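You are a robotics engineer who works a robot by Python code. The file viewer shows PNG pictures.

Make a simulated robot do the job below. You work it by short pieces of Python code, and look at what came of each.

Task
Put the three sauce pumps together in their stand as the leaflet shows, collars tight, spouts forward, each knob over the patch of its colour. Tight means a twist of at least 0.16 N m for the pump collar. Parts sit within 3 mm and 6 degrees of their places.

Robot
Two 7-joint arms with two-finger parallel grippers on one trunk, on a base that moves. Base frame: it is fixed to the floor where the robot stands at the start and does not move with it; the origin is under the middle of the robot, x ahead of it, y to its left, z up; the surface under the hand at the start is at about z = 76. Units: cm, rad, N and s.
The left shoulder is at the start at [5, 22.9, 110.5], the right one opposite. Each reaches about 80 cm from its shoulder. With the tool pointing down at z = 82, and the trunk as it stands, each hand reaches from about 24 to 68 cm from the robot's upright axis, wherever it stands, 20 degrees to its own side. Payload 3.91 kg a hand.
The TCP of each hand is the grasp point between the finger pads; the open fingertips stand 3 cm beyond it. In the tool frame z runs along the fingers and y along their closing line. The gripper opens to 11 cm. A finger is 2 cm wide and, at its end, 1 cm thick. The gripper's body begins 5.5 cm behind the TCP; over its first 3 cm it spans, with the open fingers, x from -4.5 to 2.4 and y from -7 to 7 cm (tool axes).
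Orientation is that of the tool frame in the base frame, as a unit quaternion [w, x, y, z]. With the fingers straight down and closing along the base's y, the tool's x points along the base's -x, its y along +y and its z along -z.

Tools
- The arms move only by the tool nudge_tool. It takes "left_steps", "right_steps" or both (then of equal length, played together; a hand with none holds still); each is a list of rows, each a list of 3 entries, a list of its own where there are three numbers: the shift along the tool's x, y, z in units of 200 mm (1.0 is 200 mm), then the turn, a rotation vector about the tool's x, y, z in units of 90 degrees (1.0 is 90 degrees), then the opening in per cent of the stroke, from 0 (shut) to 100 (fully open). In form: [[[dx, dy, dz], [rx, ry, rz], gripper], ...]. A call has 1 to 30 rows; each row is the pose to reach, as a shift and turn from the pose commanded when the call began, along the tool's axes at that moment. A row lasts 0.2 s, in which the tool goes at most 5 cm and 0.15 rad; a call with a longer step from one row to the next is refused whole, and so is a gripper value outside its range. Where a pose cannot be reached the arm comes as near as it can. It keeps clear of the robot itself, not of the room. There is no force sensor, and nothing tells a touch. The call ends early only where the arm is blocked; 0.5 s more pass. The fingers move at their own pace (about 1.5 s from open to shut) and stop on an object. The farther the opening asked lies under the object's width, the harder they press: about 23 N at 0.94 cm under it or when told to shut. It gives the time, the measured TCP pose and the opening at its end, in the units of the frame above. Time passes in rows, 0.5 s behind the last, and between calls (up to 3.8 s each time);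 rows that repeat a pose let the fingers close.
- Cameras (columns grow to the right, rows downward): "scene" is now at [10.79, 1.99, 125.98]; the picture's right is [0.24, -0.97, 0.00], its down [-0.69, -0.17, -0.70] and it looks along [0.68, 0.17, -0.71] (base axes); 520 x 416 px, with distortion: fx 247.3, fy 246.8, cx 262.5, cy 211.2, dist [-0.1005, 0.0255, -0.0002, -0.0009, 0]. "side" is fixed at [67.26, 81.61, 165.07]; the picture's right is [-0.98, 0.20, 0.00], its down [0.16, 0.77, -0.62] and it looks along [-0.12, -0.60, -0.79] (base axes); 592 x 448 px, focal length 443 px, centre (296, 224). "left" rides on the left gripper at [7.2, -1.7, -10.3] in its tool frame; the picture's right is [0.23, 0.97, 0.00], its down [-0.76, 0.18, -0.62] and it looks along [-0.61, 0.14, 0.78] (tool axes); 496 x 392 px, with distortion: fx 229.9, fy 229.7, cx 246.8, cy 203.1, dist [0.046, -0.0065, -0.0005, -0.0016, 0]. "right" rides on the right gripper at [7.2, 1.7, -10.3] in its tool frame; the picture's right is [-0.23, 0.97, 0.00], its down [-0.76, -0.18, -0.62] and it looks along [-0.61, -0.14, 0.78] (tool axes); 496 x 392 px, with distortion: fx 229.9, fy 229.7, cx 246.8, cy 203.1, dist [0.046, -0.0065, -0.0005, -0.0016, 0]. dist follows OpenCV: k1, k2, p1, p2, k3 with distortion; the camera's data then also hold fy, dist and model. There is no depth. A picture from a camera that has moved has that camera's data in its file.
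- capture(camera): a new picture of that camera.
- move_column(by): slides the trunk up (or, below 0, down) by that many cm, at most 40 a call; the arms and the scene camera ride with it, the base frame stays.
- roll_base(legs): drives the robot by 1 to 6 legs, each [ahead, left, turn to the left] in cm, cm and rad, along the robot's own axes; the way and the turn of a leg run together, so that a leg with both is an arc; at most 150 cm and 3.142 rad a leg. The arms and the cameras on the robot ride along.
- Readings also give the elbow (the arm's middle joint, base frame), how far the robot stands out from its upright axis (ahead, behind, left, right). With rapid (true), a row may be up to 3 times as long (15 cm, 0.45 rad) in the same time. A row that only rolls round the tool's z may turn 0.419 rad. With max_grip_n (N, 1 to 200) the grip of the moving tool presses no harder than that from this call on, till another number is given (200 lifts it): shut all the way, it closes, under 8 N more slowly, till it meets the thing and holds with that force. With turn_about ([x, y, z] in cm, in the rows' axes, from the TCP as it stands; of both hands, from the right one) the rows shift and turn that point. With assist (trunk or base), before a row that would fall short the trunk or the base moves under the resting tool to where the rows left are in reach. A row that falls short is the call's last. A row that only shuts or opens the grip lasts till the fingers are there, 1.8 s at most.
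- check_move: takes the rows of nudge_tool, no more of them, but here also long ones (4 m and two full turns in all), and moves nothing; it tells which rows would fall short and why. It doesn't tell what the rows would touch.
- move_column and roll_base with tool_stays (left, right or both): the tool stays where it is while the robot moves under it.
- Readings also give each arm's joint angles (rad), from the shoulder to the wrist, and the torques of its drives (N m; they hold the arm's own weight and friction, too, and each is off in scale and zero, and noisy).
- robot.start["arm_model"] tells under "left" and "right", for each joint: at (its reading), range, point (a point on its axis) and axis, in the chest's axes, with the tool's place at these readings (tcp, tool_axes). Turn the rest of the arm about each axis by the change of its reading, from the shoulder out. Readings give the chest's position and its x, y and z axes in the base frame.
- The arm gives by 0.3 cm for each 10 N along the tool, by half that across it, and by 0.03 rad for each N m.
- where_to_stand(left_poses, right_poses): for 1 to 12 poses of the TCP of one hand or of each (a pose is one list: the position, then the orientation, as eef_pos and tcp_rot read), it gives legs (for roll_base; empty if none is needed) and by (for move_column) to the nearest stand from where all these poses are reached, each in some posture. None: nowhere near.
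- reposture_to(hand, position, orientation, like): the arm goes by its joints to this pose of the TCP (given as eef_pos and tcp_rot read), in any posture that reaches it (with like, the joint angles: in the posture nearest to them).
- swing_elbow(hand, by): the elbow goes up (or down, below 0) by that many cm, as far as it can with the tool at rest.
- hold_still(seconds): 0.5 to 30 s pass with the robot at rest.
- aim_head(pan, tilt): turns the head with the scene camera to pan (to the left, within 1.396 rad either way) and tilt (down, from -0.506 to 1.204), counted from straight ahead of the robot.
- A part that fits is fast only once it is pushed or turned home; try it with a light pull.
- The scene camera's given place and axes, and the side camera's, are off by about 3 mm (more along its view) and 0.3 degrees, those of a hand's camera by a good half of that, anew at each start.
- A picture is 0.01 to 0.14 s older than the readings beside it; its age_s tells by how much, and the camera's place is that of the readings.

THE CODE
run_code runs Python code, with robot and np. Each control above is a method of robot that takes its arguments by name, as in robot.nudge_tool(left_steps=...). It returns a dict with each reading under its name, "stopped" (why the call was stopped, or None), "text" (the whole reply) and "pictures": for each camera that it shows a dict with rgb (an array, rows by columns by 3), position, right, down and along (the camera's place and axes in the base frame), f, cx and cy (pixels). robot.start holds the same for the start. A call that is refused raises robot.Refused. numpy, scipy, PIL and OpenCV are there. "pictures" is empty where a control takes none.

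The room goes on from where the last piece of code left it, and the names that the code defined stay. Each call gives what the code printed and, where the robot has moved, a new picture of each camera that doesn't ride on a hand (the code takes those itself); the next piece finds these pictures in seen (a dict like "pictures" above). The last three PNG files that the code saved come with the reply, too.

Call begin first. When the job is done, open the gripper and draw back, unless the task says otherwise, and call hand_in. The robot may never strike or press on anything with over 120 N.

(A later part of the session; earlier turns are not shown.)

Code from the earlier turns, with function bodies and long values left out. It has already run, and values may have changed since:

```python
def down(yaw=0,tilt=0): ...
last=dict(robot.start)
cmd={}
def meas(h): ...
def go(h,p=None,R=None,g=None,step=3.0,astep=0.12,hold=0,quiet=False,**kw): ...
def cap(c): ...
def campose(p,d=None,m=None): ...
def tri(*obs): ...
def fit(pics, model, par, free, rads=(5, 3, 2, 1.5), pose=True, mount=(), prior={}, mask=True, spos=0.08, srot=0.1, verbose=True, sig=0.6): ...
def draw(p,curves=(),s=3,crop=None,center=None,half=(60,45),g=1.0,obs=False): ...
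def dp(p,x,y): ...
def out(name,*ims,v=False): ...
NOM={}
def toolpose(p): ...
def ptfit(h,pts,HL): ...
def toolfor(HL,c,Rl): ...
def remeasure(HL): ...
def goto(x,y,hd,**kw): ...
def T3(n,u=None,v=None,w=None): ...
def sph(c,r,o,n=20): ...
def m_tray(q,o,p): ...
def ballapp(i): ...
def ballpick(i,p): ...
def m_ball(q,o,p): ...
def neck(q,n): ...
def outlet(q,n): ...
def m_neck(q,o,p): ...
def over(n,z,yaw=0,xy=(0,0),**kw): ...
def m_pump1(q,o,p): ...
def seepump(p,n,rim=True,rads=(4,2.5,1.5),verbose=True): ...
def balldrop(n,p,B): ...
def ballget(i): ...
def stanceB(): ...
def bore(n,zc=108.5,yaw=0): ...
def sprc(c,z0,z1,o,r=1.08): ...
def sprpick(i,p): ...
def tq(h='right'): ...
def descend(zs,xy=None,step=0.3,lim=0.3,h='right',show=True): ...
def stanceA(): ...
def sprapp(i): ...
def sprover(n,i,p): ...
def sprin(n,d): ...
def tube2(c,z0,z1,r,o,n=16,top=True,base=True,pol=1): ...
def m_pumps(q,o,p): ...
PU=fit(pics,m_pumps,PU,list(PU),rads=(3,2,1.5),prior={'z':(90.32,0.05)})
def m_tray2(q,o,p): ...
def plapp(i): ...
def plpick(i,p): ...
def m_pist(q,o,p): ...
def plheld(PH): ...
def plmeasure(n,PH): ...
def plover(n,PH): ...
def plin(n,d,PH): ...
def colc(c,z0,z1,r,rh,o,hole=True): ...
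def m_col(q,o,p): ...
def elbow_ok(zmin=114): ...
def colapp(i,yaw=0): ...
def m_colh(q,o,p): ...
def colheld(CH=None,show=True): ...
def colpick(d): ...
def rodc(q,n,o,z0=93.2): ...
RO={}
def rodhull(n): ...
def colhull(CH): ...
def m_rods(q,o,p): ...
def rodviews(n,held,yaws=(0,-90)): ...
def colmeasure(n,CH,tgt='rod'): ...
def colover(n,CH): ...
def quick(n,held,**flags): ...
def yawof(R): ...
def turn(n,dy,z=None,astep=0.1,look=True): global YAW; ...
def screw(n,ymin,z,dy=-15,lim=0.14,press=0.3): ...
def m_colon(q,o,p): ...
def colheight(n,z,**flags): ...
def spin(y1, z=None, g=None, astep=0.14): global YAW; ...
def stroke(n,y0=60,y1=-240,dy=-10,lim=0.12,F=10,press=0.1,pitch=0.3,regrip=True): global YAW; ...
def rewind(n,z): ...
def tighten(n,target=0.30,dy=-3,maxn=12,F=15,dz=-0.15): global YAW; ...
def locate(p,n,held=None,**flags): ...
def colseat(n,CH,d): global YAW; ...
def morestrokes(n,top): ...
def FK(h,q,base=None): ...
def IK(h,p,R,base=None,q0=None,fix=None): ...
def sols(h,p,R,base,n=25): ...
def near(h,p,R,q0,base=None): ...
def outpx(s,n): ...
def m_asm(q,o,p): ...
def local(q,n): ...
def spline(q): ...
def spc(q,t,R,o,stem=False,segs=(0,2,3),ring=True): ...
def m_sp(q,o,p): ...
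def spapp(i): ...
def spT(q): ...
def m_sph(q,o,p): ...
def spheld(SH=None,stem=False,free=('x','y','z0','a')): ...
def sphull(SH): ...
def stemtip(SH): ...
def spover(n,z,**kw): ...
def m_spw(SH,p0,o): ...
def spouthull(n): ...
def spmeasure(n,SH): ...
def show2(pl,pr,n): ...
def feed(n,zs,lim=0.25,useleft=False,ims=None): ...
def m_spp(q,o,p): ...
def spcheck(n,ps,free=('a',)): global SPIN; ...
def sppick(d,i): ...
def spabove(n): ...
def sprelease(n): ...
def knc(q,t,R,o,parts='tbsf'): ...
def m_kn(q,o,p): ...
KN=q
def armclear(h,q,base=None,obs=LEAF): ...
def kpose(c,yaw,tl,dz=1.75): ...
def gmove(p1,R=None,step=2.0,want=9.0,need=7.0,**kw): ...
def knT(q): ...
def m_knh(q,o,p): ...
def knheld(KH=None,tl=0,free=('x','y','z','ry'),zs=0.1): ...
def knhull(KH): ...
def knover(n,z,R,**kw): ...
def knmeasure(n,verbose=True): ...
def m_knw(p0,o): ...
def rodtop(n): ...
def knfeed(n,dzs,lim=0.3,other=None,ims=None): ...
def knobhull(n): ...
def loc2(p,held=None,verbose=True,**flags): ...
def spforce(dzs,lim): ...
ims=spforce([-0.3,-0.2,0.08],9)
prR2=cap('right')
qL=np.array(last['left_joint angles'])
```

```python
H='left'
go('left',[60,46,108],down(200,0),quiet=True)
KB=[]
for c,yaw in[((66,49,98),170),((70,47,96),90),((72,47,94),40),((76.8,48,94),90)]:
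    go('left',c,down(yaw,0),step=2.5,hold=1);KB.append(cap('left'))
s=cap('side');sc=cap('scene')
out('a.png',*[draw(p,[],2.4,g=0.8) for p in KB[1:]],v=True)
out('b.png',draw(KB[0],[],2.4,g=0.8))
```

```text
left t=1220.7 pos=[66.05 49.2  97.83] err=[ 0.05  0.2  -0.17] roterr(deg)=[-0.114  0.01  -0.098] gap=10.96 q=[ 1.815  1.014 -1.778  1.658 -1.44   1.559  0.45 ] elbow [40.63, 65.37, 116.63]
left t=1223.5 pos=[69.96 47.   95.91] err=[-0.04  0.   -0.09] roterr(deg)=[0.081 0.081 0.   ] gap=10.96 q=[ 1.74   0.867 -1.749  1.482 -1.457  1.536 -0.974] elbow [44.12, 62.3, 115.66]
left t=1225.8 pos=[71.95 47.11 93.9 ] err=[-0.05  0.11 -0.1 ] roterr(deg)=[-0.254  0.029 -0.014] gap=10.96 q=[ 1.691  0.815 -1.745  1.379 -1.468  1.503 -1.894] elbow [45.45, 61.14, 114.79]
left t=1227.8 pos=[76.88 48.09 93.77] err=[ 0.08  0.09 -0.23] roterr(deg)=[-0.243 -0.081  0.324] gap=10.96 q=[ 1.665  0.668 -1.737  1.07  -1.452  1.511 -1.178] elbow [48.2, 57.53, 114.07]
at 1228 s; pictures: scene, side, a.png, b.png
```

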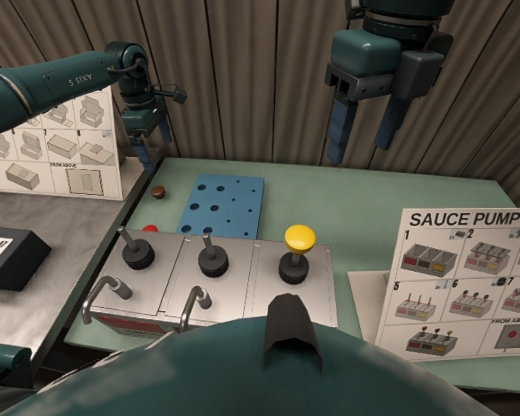

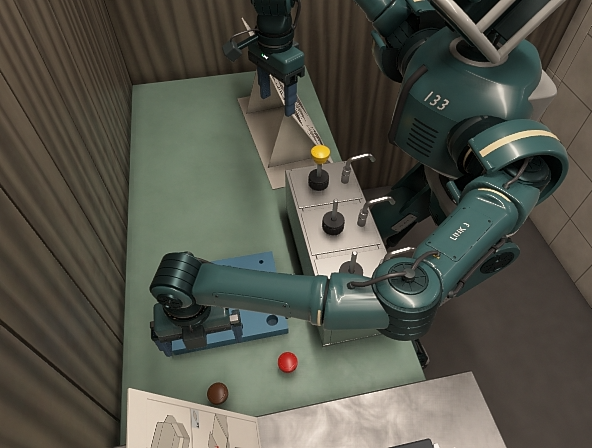

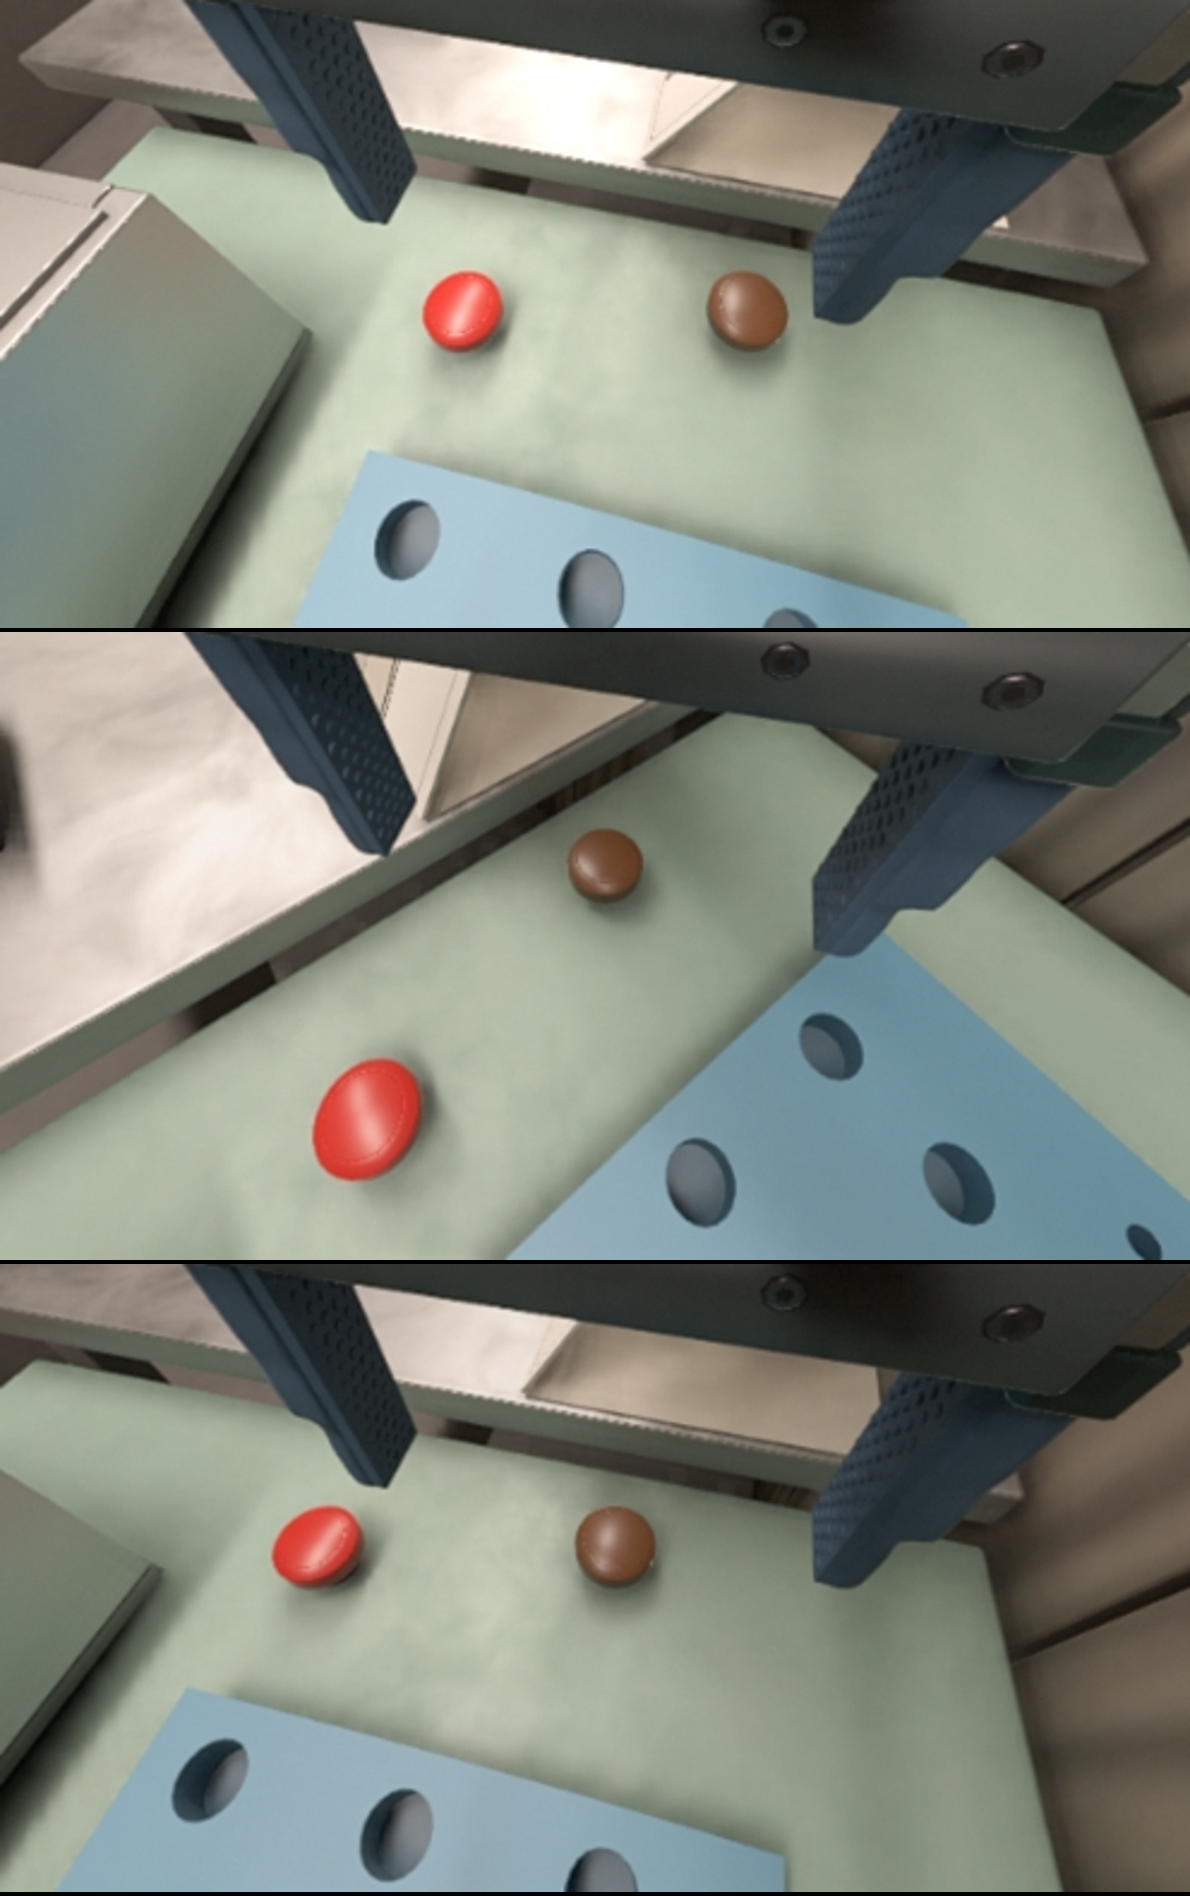

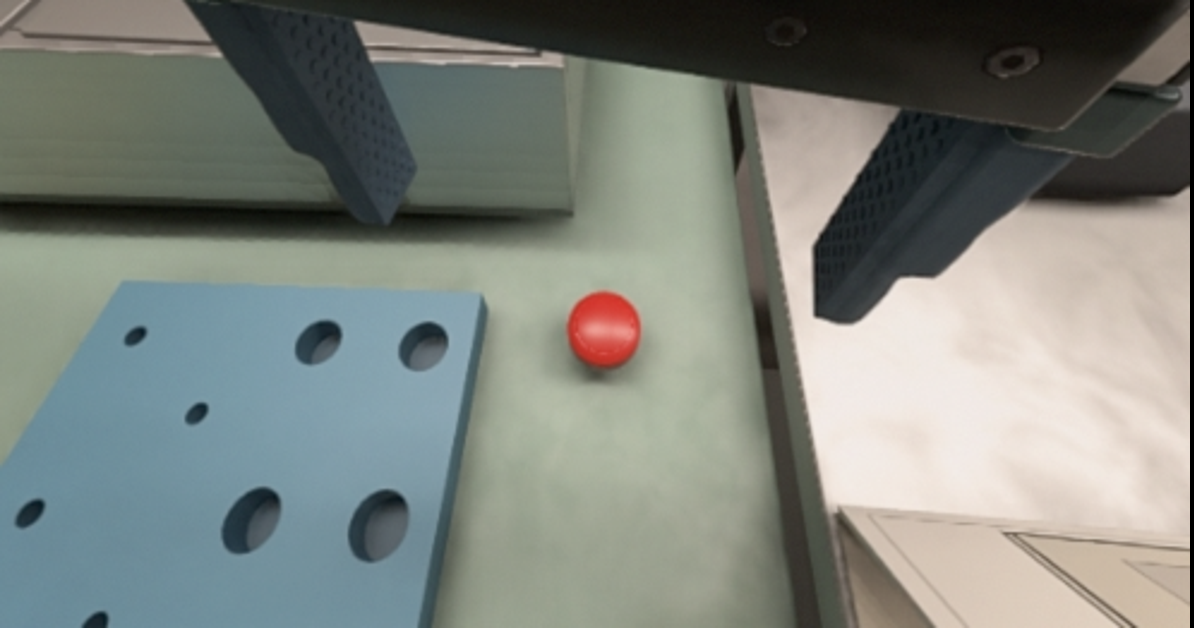

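```python
print('corner',*tri((KB[1],dp(KB[1],646,160)),(KB[2],dp(KB[2],424,818-632)),(KB[3],dp(KB[3],524,1392-1264)),(KB[0],dp(KB[0],838,507))))
print('top',*tri((s,np.array([129,389.])),(sc,np.array([108,83.]))))
cb=tri((KB[1],dp(KB[1],748,307)),(KB[2],dp(KB[2],605,862-632)),(KB[3],dp(KB[3],616,1543-1264)))[0]
cr=tri((KB[1],dp(KB[1],463,309)),(KB[2],dp(KB[2],367,1120-632)),(KB[3],dp(KB[3],317,1544-1264)),(KB[0],dp(KB[0],604,327)))[0]
print(cb,cr)
def m_k2(q,o,p): return knc(q,np.array([q['xb'],q['yb'],q['z']]),np.eye(3),o)+knc(q,np.array([q['xr'],q['yr'],q['z']]),np.eye(3),o)
K2=fit(KB[1:],m_k2,dict(KN,xb=cb[0],yb=cb[1],xr=cr[0],yr=cr[1]),['xb','yb','xr','yr','zb','r1'],rads=(3,2,1.5))
out('a.png',draw(sc,[],5,crop=(0,60,200,240)),draw(s,[],5,crop=(110,340,290,448)))
out('b.png',*[draw(p,m_k2(K2,campose(p)[0],p),8,center=cb,half=(35,35)) for p in KB[1:]])
```

```text
corner [69.992 59.207 80.39 ] [array([0.9, 0.4]), array([-0.6, -0.5]), array([-0.1,  0.5]), array([-0.1, -1.3])]
top [ 84.221  59.632 106.463] [array([4.4, 3.5]), array([ 2.2, -2.1])]
[76.711 52.74  77.91 ] [62.181 49.316 77.913]
xb=76.602(0.051) yb=52.496(0.054) xr=62.373(0.054) yr=49.206(0.053) zb=2.591(0.035) r1=1.951(0.008)
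   left 70 med|e|=0.11 [-0.02  -0.004  0.016  0.006  0.006  0.024]
   left 62 med|e|=0.15 [ 0.068 -0.083 -0.009 -0.031 -0.031 -0.029]
   left 77 med|e|=0.17 [-0.048  0.088 -0.002  0.043  0.025 -0.007]
at 1228 s; pictures: a.png, b.png
```

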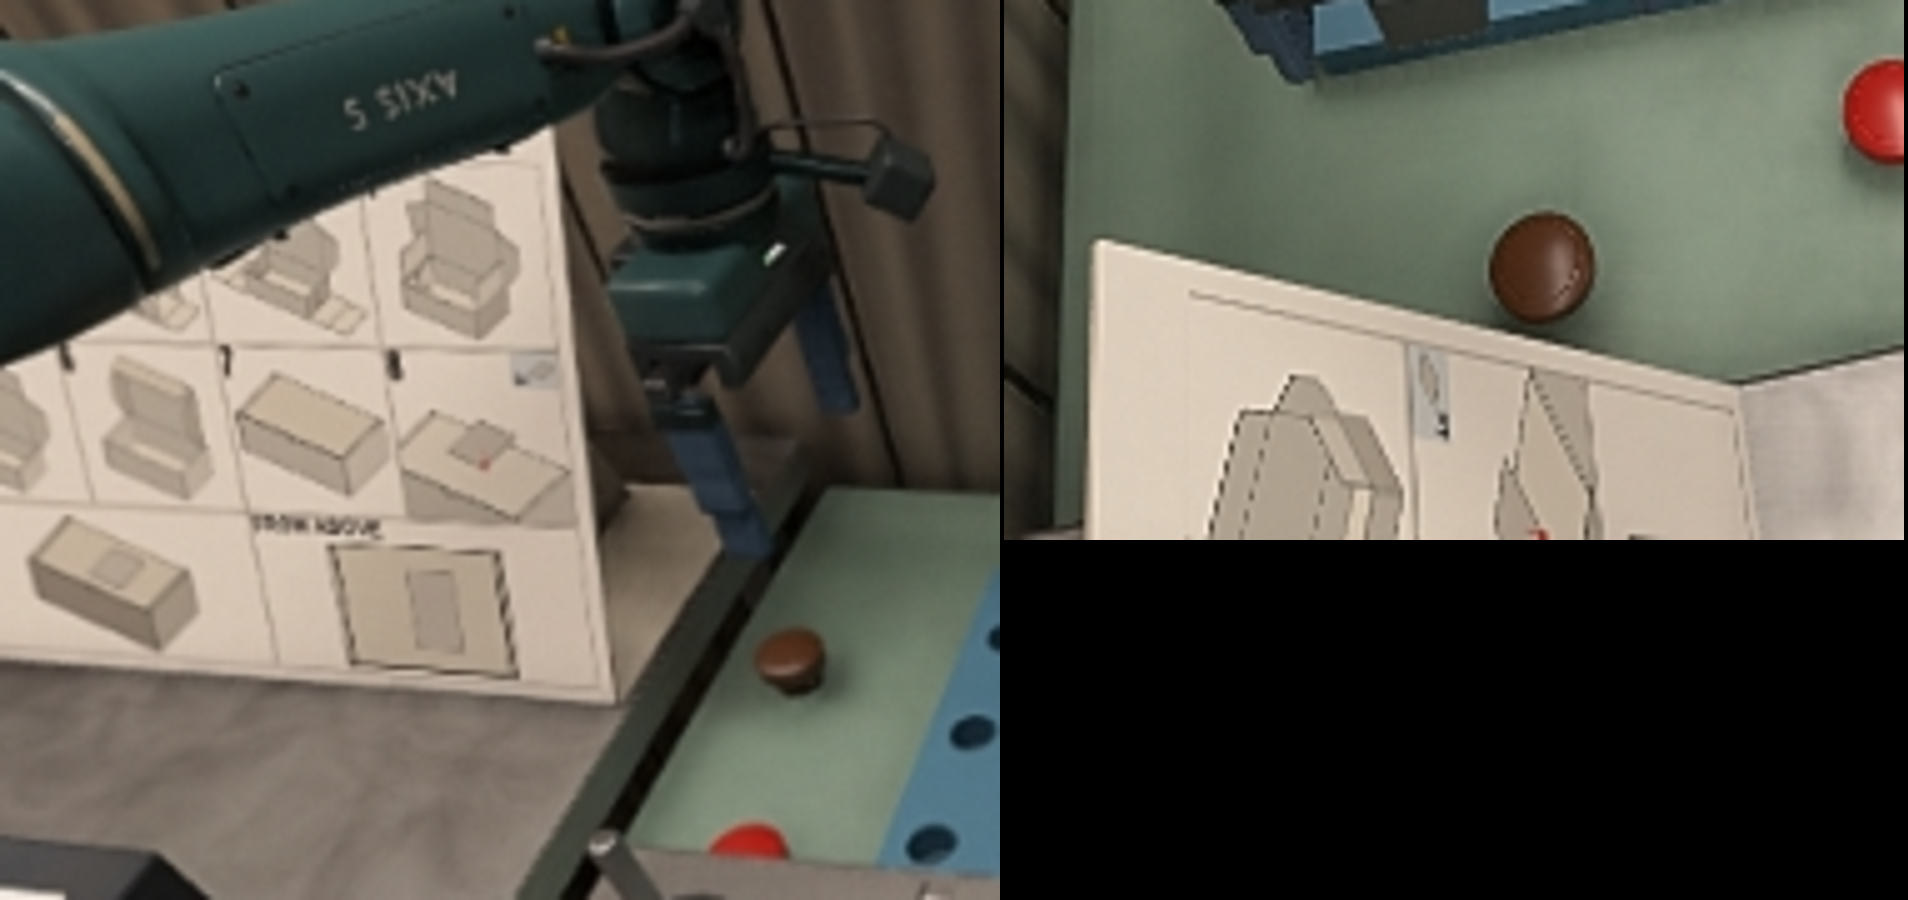

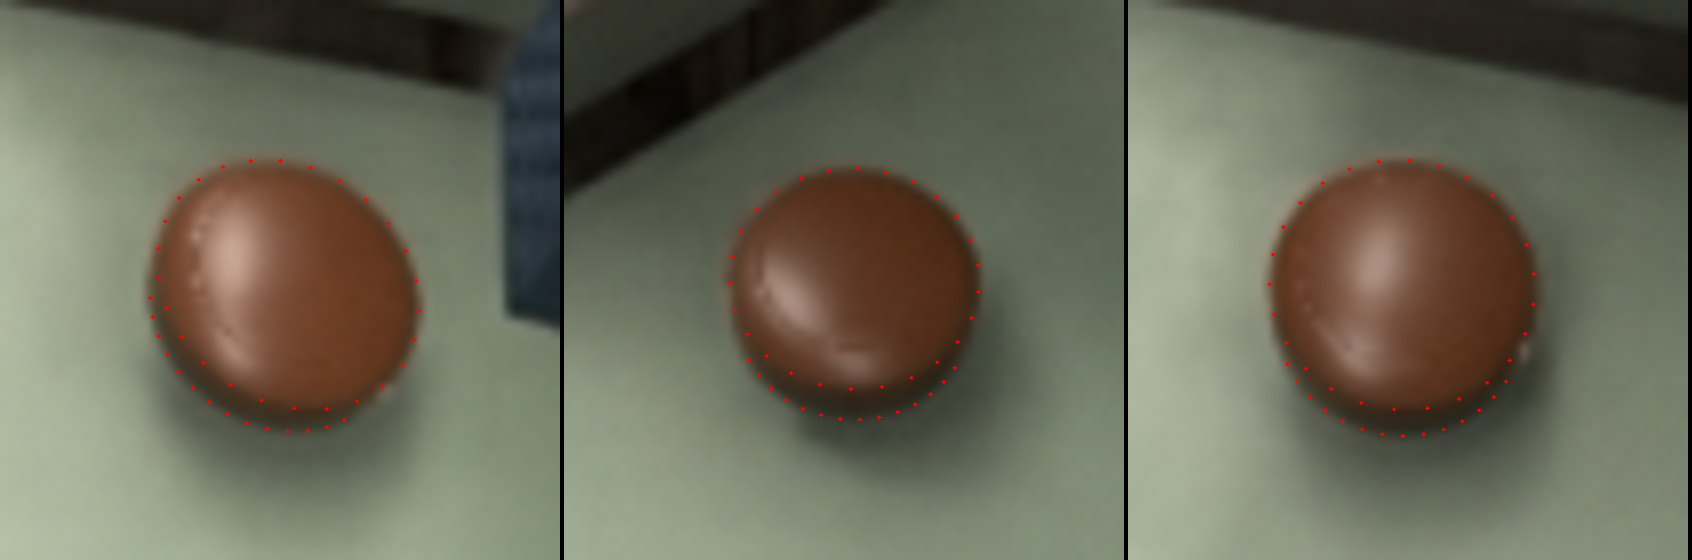

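```python
def knapp(c,yaw,tl):
    pK,RK=kpose(c,yaw,tl)
    go(H,pK+[0,0,13],RK,g=55,step=2,quiet=True)
    go(H,pK+[0,0,5.5],RK,step=1.5,hold=1)
    p=cap(H)
    q=fit([p],m_kn,dict(KN,x=c[0],y=c[1]),['x','y'],rads=(3,2,1.5),pose=False)
    d=kpose([q['x'],q['y']],yaw,tl)[0]-toolpose(p)[0];print(d)
    out('a.png',draw(p,m_kn(q,campose(p)[0],p),3,g=0.8));return d,RK
KN.update(r1=1.96)
d,RK=knapp([K2['xb'],K2['yb']],90,10)
```

```text
left t=1230.7 pos=[76.57 52.16 85.06] err=[-0.032 -0.032 -0.113] roterr(deg)=[-0.103  0.168 -0.067] gap=6.05 q=[ 1.566  0.649 -1.876  1.026 -1.574  1.374 -1.18 ] elbow [48.54, 57.04, 111.22]
x=76.769(0.015) y=52.341(0.014)
   left 35 med|e|=0.23 [0. 0. 0. 0. 0. 0.]
[ 0.119  0.004 -5.351]
at 1231 s; pictures: scene, side, a.png
```

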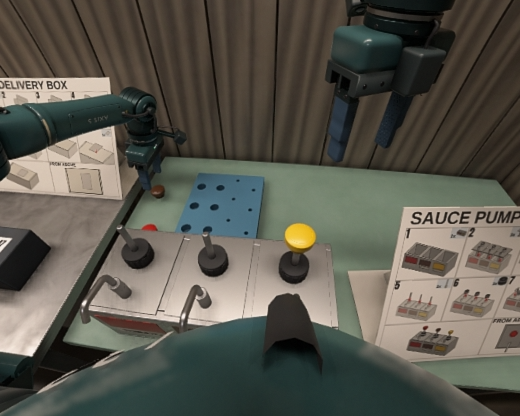

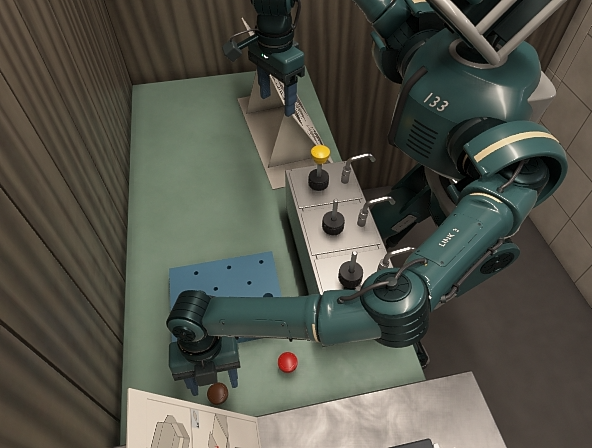

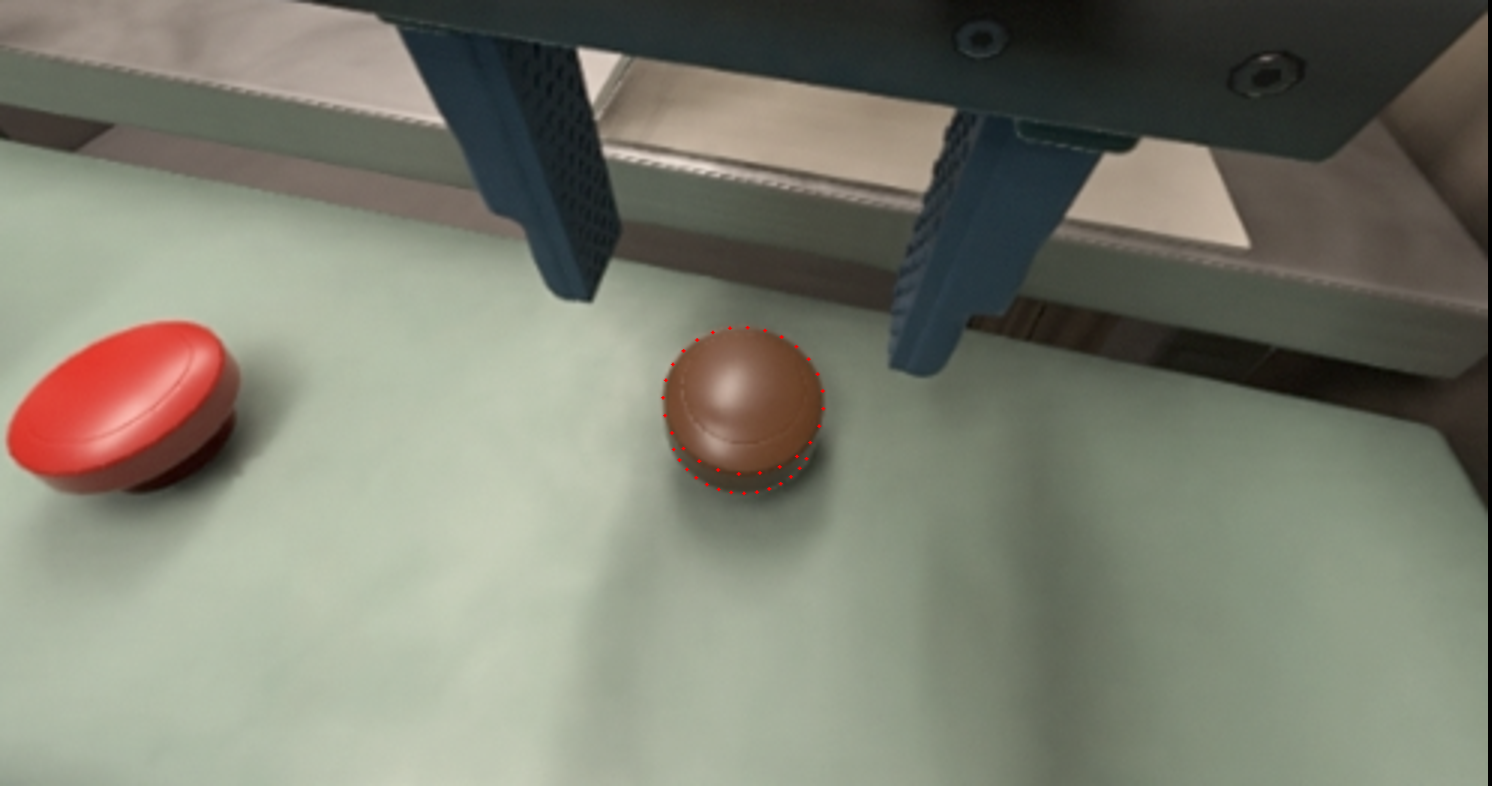

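```python
def knpick(d,tl,away=(0,0)):
    go(H,cmd[H][0]+d+[0,0,1.5],step=1,quiet=True)
    go(H,cmd[H][0]-[0,0,1.45],step=0.5,hold=1)
    KH0,im0=knheld(tl=tl)
    go(H,g=0,max_grip_n=25,quiet=True);go(H,hold=2)
    go(H,cmd[H][0]+[0,0,3],step=0.6,quiet=True)
    go(H,cmd[H][0]+[*away,10],step=1.5,hold=1)
    KH,im2=knheld(KH0)
    out('a.png',im0,im2);return KH
KH=knpick(d,10,(-1,-3))
```

```text
left t=1232.8 pos=[76.67 52.3  79.76] err=[-0.051  0.104 -0.112] roterr(deg)=[-0.103  0.168 -0.067] gap=6.05 q=[ 1.461  0.604 -1.88   0.934 -1.588  1.281 -1.201] elbow [49.26, 56.2, 108.32]
x=-0.009(0.033) y=-0.044(0.018) z=-1.193(0.063) ry=12.645(0.586)
   left 35 med|e|=0.21 [0. 0. 0. 0. 0. 0.]
left t=1234.3 pos=[76.67 52.3  79.75] err=[-0.051  0.104 -0.122] roterr(deg)=[-0.103  0.168 -0.067] gap=3.79 q=[ 1.461  0.604 -1.88   0.934 -1.588  1.281 -1.201] elbow [49.26, 56.2, 108.32]
left t=1237.6 pos=[75.56 49.21 92.76] err=[-0.161  0.014 -0.112] roterr(deg)=[-0.103  0.168 -0.067] gap=3.79 q=[ 1.698  0.674 -1.826  1.168 -1.562  1.532 -1.089] elbow [48.06, 57.41, 114.43]
x=-0.002(0.035) y=-0.031(0.016) z=-1.161(0.063) ry=12.498(0.553)
   left 31 med|e|=0.16 [0. 0. 0. 0. 0. 0.]
at 1238 s; pictures: scene, side, a.png
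```

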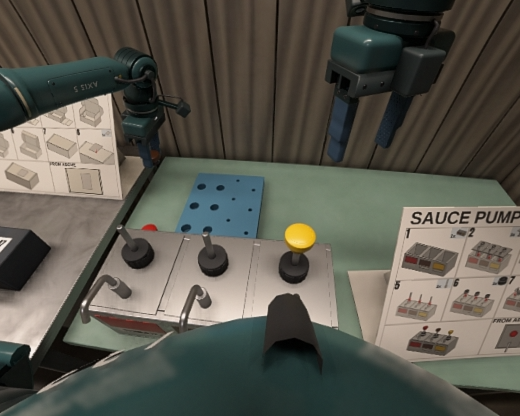

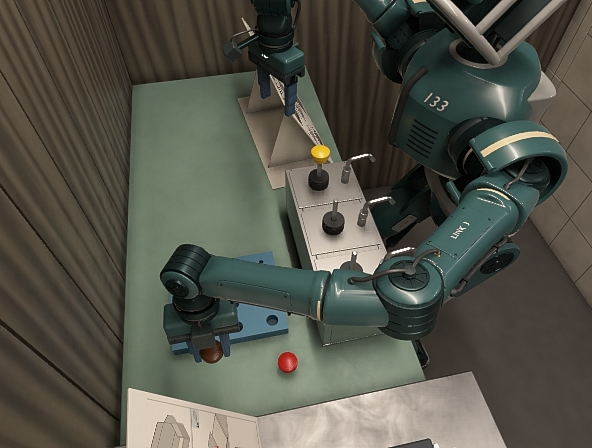

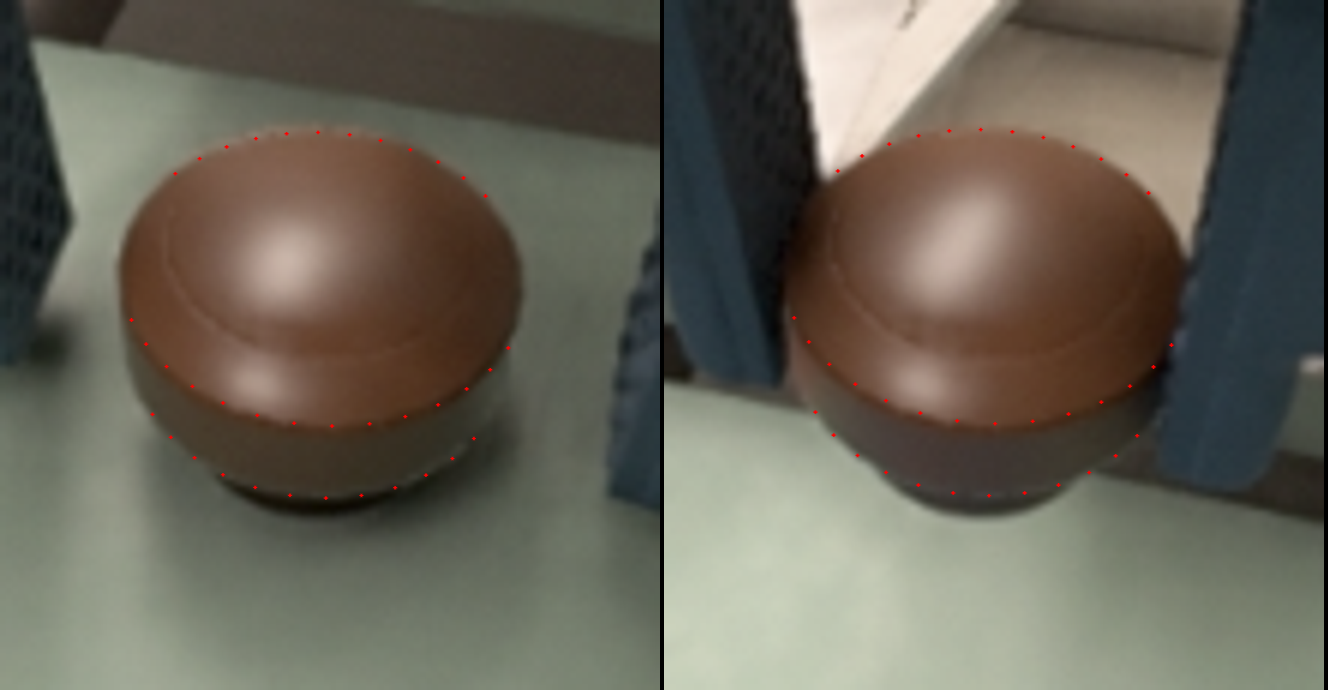

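```python
KH,im=knheld(dict(KH,ry=10,z=-1.2),free=('x','y','z'))
R=down(-235,36);pc=np.array([57,-4,113])-R@NOM['right'][0];print(pc)
try:
    go('right',pc,R,g=100,hold=1);print(armclear('right',last['right_joint angles']))
except RuntimeError as e: print(e)
go('left',[66,42,108],down(140,10),quiet=True)
RK=down(180,10)
knover('M',104.5,RK,quiet=True);knover('M',101,RK,step=1,hold=1)
d,b,pl=knmeasure('M');assert np.abs(d).max()<0.5
go('left',cmd['left'][0]+[*d,99.8-b[2]],step=0.5,hold=1)
d,b,pl=knmeasure('M')
pr=cap('right');loc2(pr)
def show3(n,po,ph):
    out('a.png',draw(po,[],12,center=rodtop(n),half=(26,36),g=0.7),draw(po,m_knw(ph,campose(po)[0])+rodc(RO,n,campose(po)[0]),12,center=rodtop(n),half=(26,36),g=0.7))
    out('b.png',draw(ph,m_asm(PU,campose(ph)[0],ph)+rodc(RO,n,campose(ph)[0]),3,g=0.7),draw(po,m_asm(PU,campose(po)[0],po),3,g=0.7),v=True)
show3('M',pr,pl)
```

```text
x=-0.007(0.032) y=-0.019(0.018) z=-1.222(0.052)
   left 26 med|e|=0.19 [0. 0. 0. 0. 0. 0.]
[ 51.579   6.706 108.899]
right t=1240.8 pos=[ 51.56   6.82 108.78] err=[-0.019  0.114 -0.119] roterr(deg)=[-0.313  0.175 -0.126] gap=11.01 q=[ 2.335  0.784 -2.108  1.965 -0.463  1.23   1.817] elbow [40.45, -26.5, 127.64]
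13.012334038538922
left t=1246.1 pos=[ 48.14  27.44 104.64] err=[-0.126  0.111 -0.097] roterr(deg)=[-0.104 -0.016  0.124] gap=3.79 q=[ 2.157  0.63  -1.81   2.131 -0.934  1.464  1.389] elbow [44.88, 56.71, 126.8]
  located: n=147 med=0.30 d= [-0.044 -0.1    0.043  0.123  0.13   0.029] true-cmd [-0.039  0.086 -0.087] rot [0.084 0.252 0.023]
foot [ 48.005  27.439 100.914] d [ 0.055 -0.092]
left t=1247.0 pos=[ 48.3   27.39 103.59] err=[-0.021  0.152 -0.032] roterr(deg)=[-0.104 -0.016  0.124] gap=3.79 q=[ 2.138  0.627 -1.824  2.14  -0.96   1.443  1.393] elbow [45.37, 56.75, 125.82]
  located: n=143 med=0.28 d= [ 0.059 -0.06  -0.047  0.077  0.127  0.039] true-cmd [ 0.023  0.104 -0.036] rot [0.027 0.225 0.042]
foot [48.124 27.362 99.85 ] d [-0.064 -0.014]
  located: n=142 med=0.24 d= [ 0.072  0.044 -0.198  0.021  0.136  0.058] true-cmd [ 0.048 -0.018 -0.343] rot [-0.388  0.251 -0.023]
at 1247 s; pictures: scene, side, a.png, b.png
```

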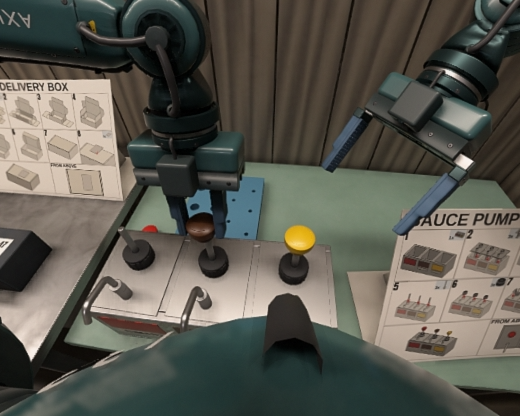

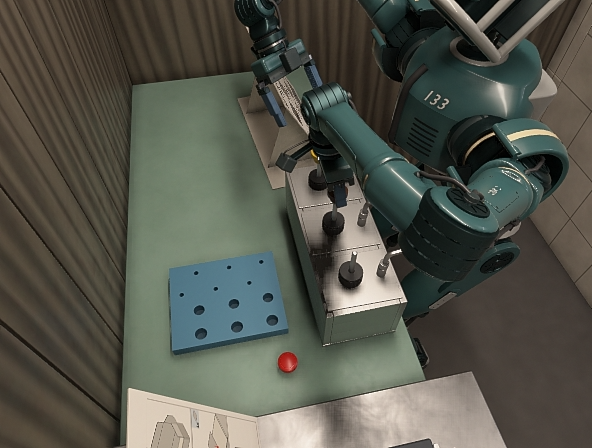

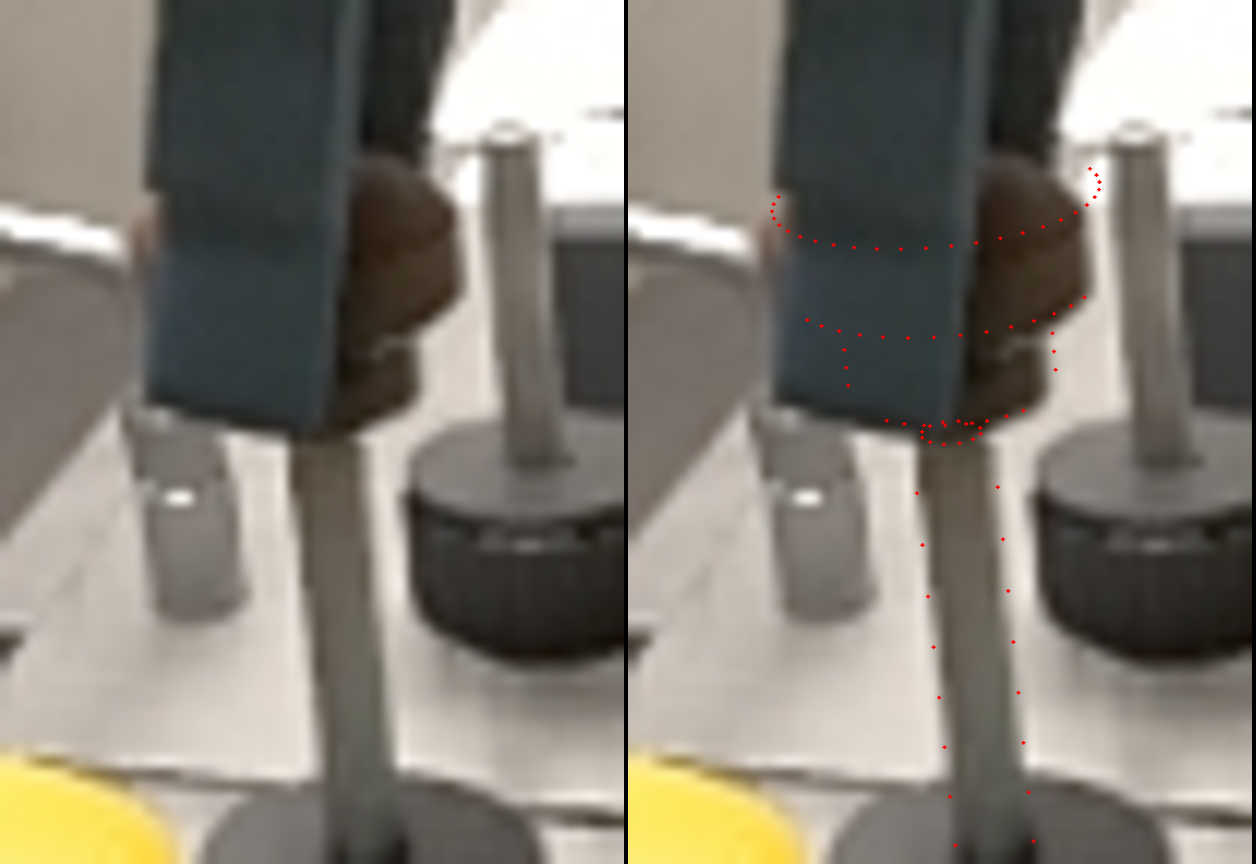

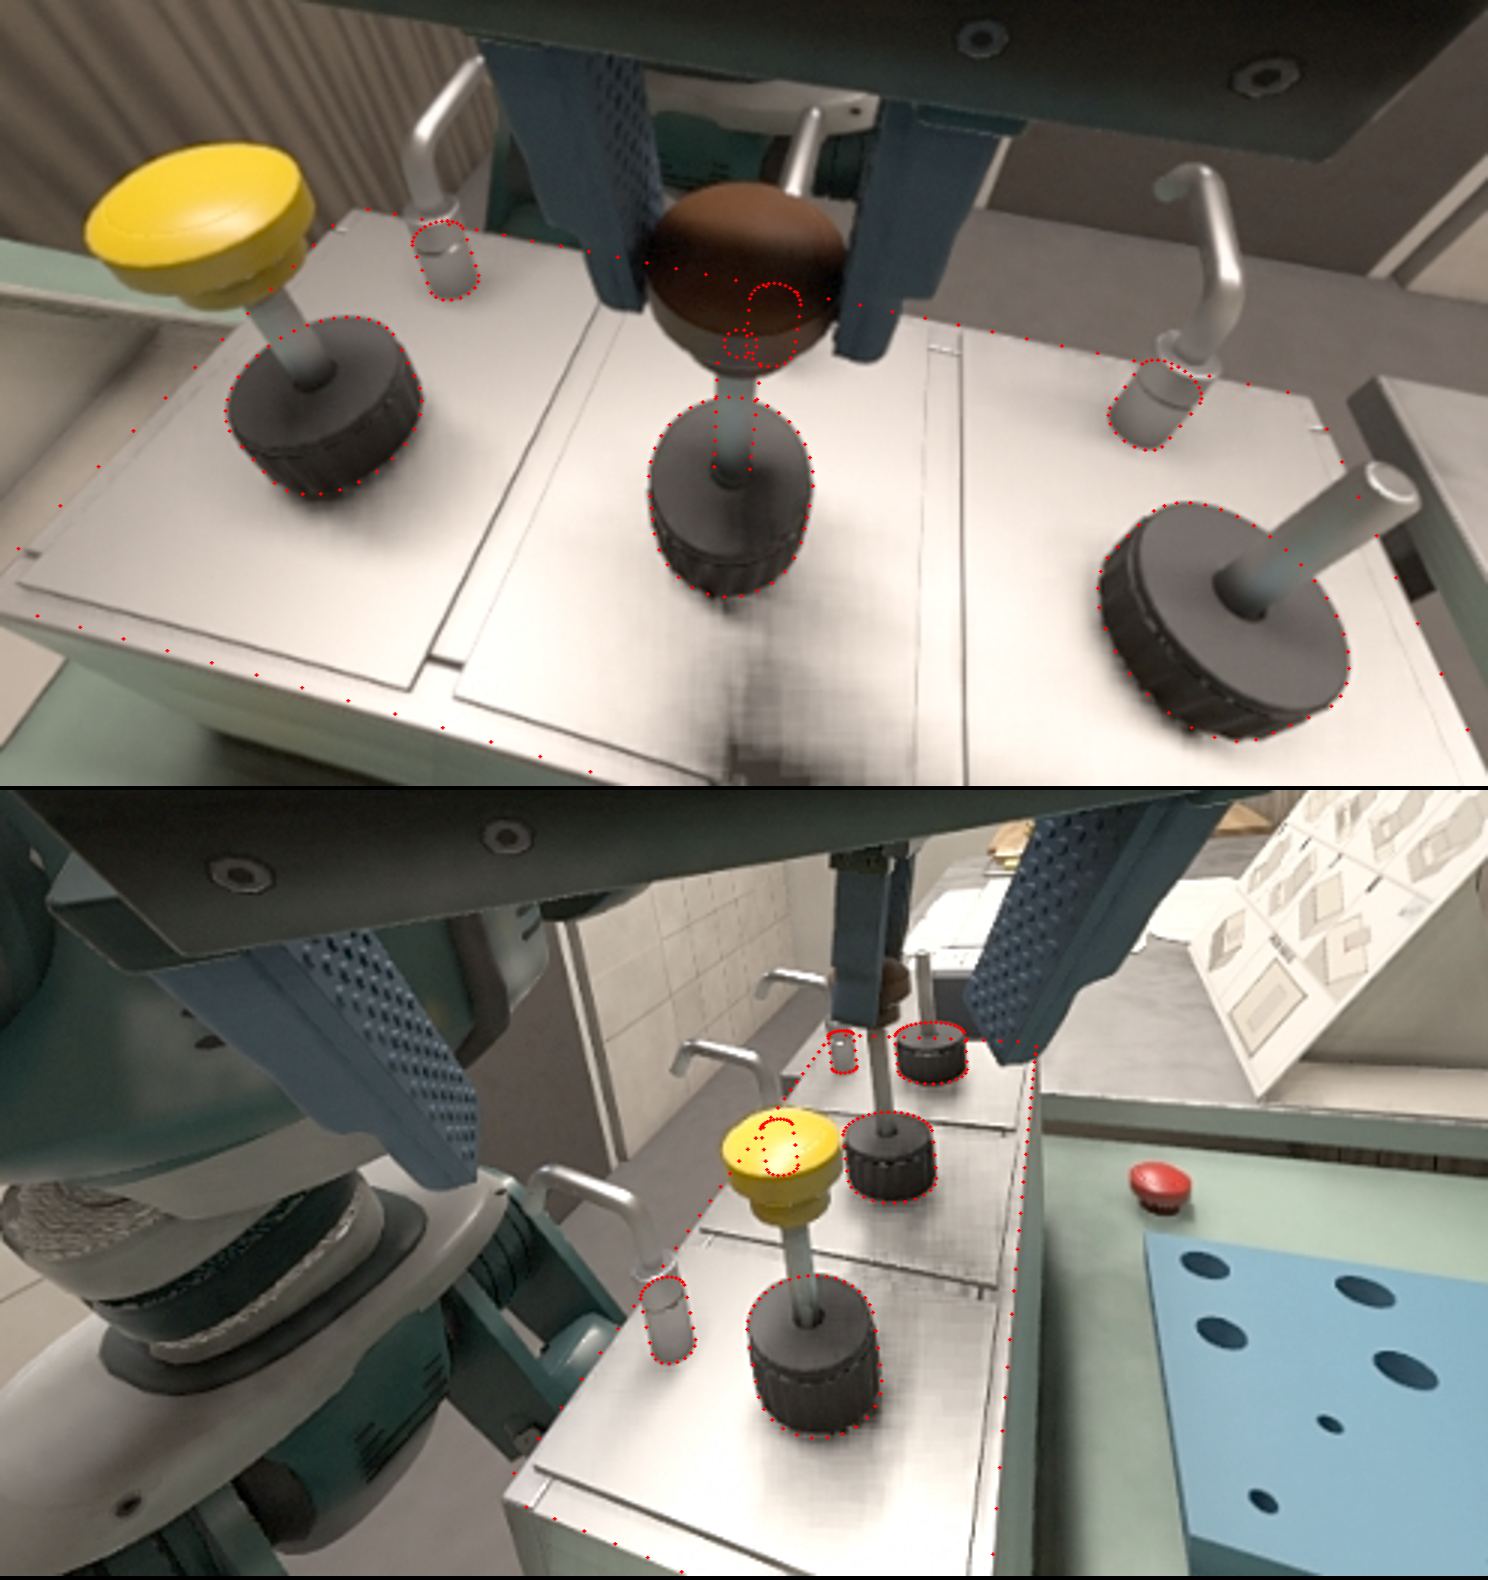

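```python
go('left',cmd['left'][0]+[0.03,-0.01,0],hold=1,quiet=True)
ims=[]
p=knfeed('M',[0,-0.35,-0.3,-0.25,-0.25,-0.25,-0.15,-0.15,-0.15,-0.15],lim=0.22,other='right',ims=ims)
out('a.png',*ims[-5:])
```

```text
cmd 103.62 foot [48.12 27.37 99.85] dev [0. 0. 0.] dtq [0. 0. 0. 0. 0. 0. 0.] gap 3.79
cmd 103.27 foot [48.12 27.39 99.46] dev [-0.    0.01 -0.04] dtq [-0.08  0.05  0.03  0.35 -0.07 -0.12  0.01] gap 3.79
cmd 102.97 foot [48.14 27.39 99.2 ] dev [0.02 0.02 0.01] dtq [-0.14 -0.19  0.15  0.34 -0.05 -0.02 -0.01] gap 3.79
cmd 102.72 foot [48.13 27.33 98.94] dev [ 0.01 -0.04 -0.  ] dtq [-0.48  0.85  0.05  0.6  -0.06 -0.02 -0.02] gap 3.79
cmd 102.47 foot [48.07 27.33 98.7 ] dev [-0.05 -0.04  0.01] dtq [-0.41 -0.06  0.23  0.12  0.16  0.15 -0.03] gap 3.79
cmd 102.22 foot [48.13 27.31 98.37] dev [ 0.02 -0.06 -0.08] dtq [-0.16  0.26  0.2   0.75  0.01 -0.04  0.04] gap 3.79
cmd 102.07 foot [48.14 27.31 98.26] dev [ 0.02 -0.07 -0.03] dtq [-1.04 -0.13 -0.16  0.5  -0.06 -0.1   0.  ] gap 3.79
cmd 101.92 foot [48.19 27.29 98.27] dev [ 0.07 -0.08  0.12] dtq [-1.24 -0.17 -1.03  1.25 -0.03 -0.09  0.01] gap 3.79
cmd 101.77 foot [48.18 27.32 98.27] dev [ 0.04 -0.04  0.27] dtq [-2.44  0.24 -1.38  1.53  0.08  0.06 -0.03] gap 3.79
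resistance
at 1252 s; pictures: scene, side, a.png
```

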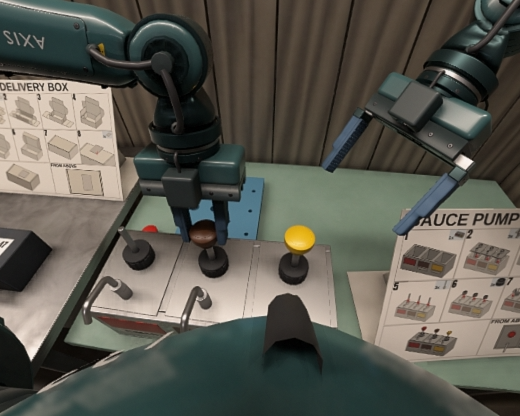

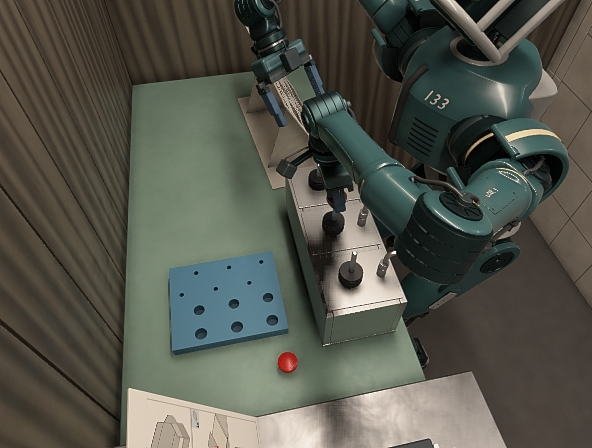

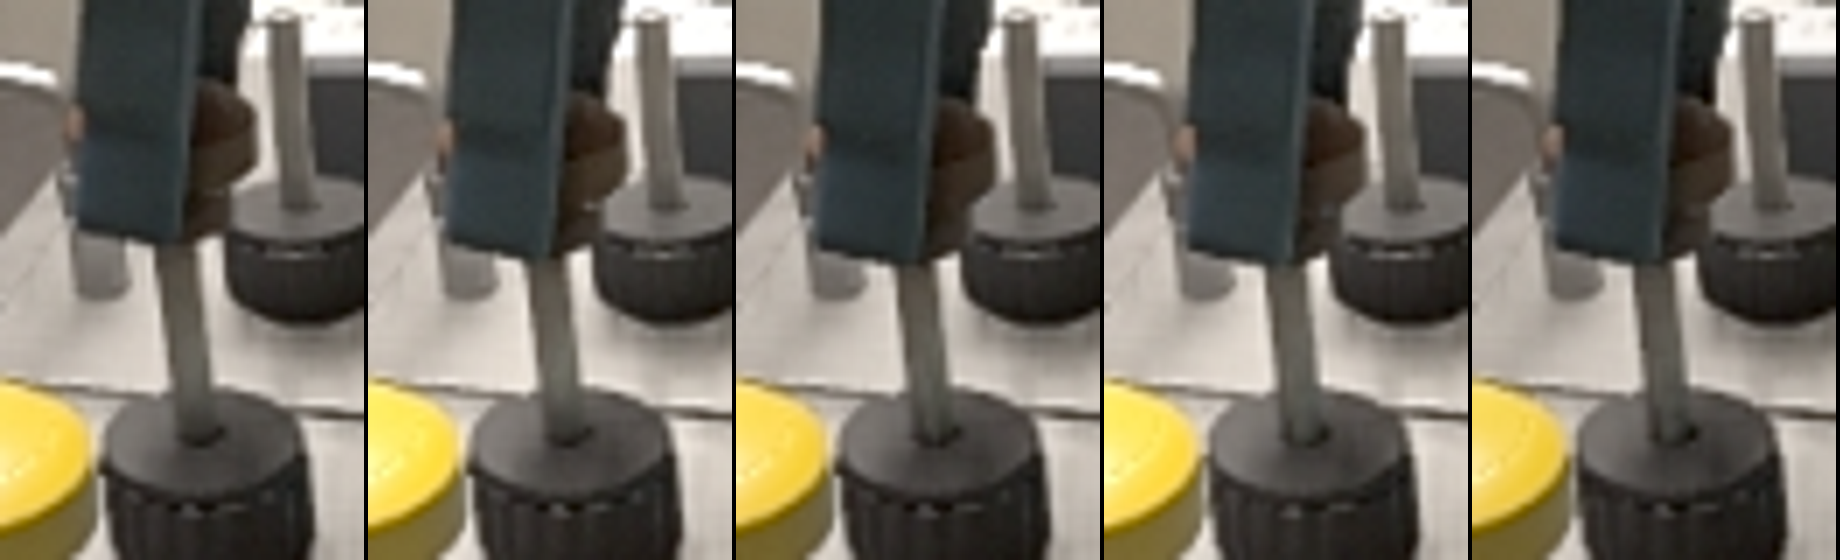

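```python
def knhome(n):
    global KH
    p0=knfeed(n,[0,-0.2,-0.2,-0.15],lim=0.55)
    KH,im=knheld(KH,free=('x','y','z'))
    d,b,p=knmeasure(n,False);e=toolpose(p)[0][2]-cmd[H][0][2]
    pa=knfeed(n,[e*0.6,e*0.4],lim=9)
    pb=knfeed(n,[0.25,0.2,0.2],lim=9)
    out('a.png',*[draw(p,[],7,crop=(185,160,310,320),g=0.55) for p in(pa,pb)])
knhome('M')
```

```text
cmd 101.77 foot [48.18 27.32 98.27] dev [0. 0. 0.] dtq [0. 0. 0. 0. 0. 0. 0.] gap 3.79
cmd 101.57 foot [48.18 27.3  98.27] dev [-0.   -0.03  0.2 ] dtq [-1.4  -0.47 -1.14  0.38 -0.39 -0.28  0.05] gap 3.79
cmd 101.37 foot [48.17 27.26 98.26] dev [-0.01 -0.07  0.39] dtq [-4.15 -1.49 -1.9   0.52 -0.29 -0.56 -0.02] gap 3.79
cmd 101.22 foot [48.17 27.26 98.26] dev [-0.01 -0.06  0.54] dtq [-5.65 -1.17 -3.09  1.3  -0.79 -0.63 -0.01] gap 3.79
x=-0.036(0.027) y=-0.022(0.017) z=-1.196(0.051)
   left 30 med|e|=0.15 [0. 0. 0. 0. 0. 0.]
cmd 101.69 foot [48.19 27.31 98.31] dev [0. 0. 0.] dtq [ 5.3   1.03  2.84 -1.02  0.73  0.69  0.01] gap 3.79
cmd 102.00 foot [48.2  27.29 98.33] dev [ 0.01 -0.03 -0.29] dtq [ 6.89  0.57  3.86 -1.58  1.13  0.59  0.06] gap 3.79
cmd 102.25 foot [48.19 27.27 98.35] dev [0. 0. 0.] dtq [ 2.13  0.24  1.06 -0.53  0.18  0.12  0.01] gap 3.79
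cmd 102.45 foot [48.17 27.27 98.63] dev [-0.02 -0.01  0.08] dtq [ 1.82  1.2   1.   -0.41  0.13  0.    0.03] gap 3.79
cmd 102.65 foot [48.19 27.26 98.82] dev [-0.   -0.01  0.06] dtq [ 1.83  1.13  0.98 -1.06  0.01  0.12 -0.04] gap 3.79
at 1257 s; pictures: scene, side, a.png
```

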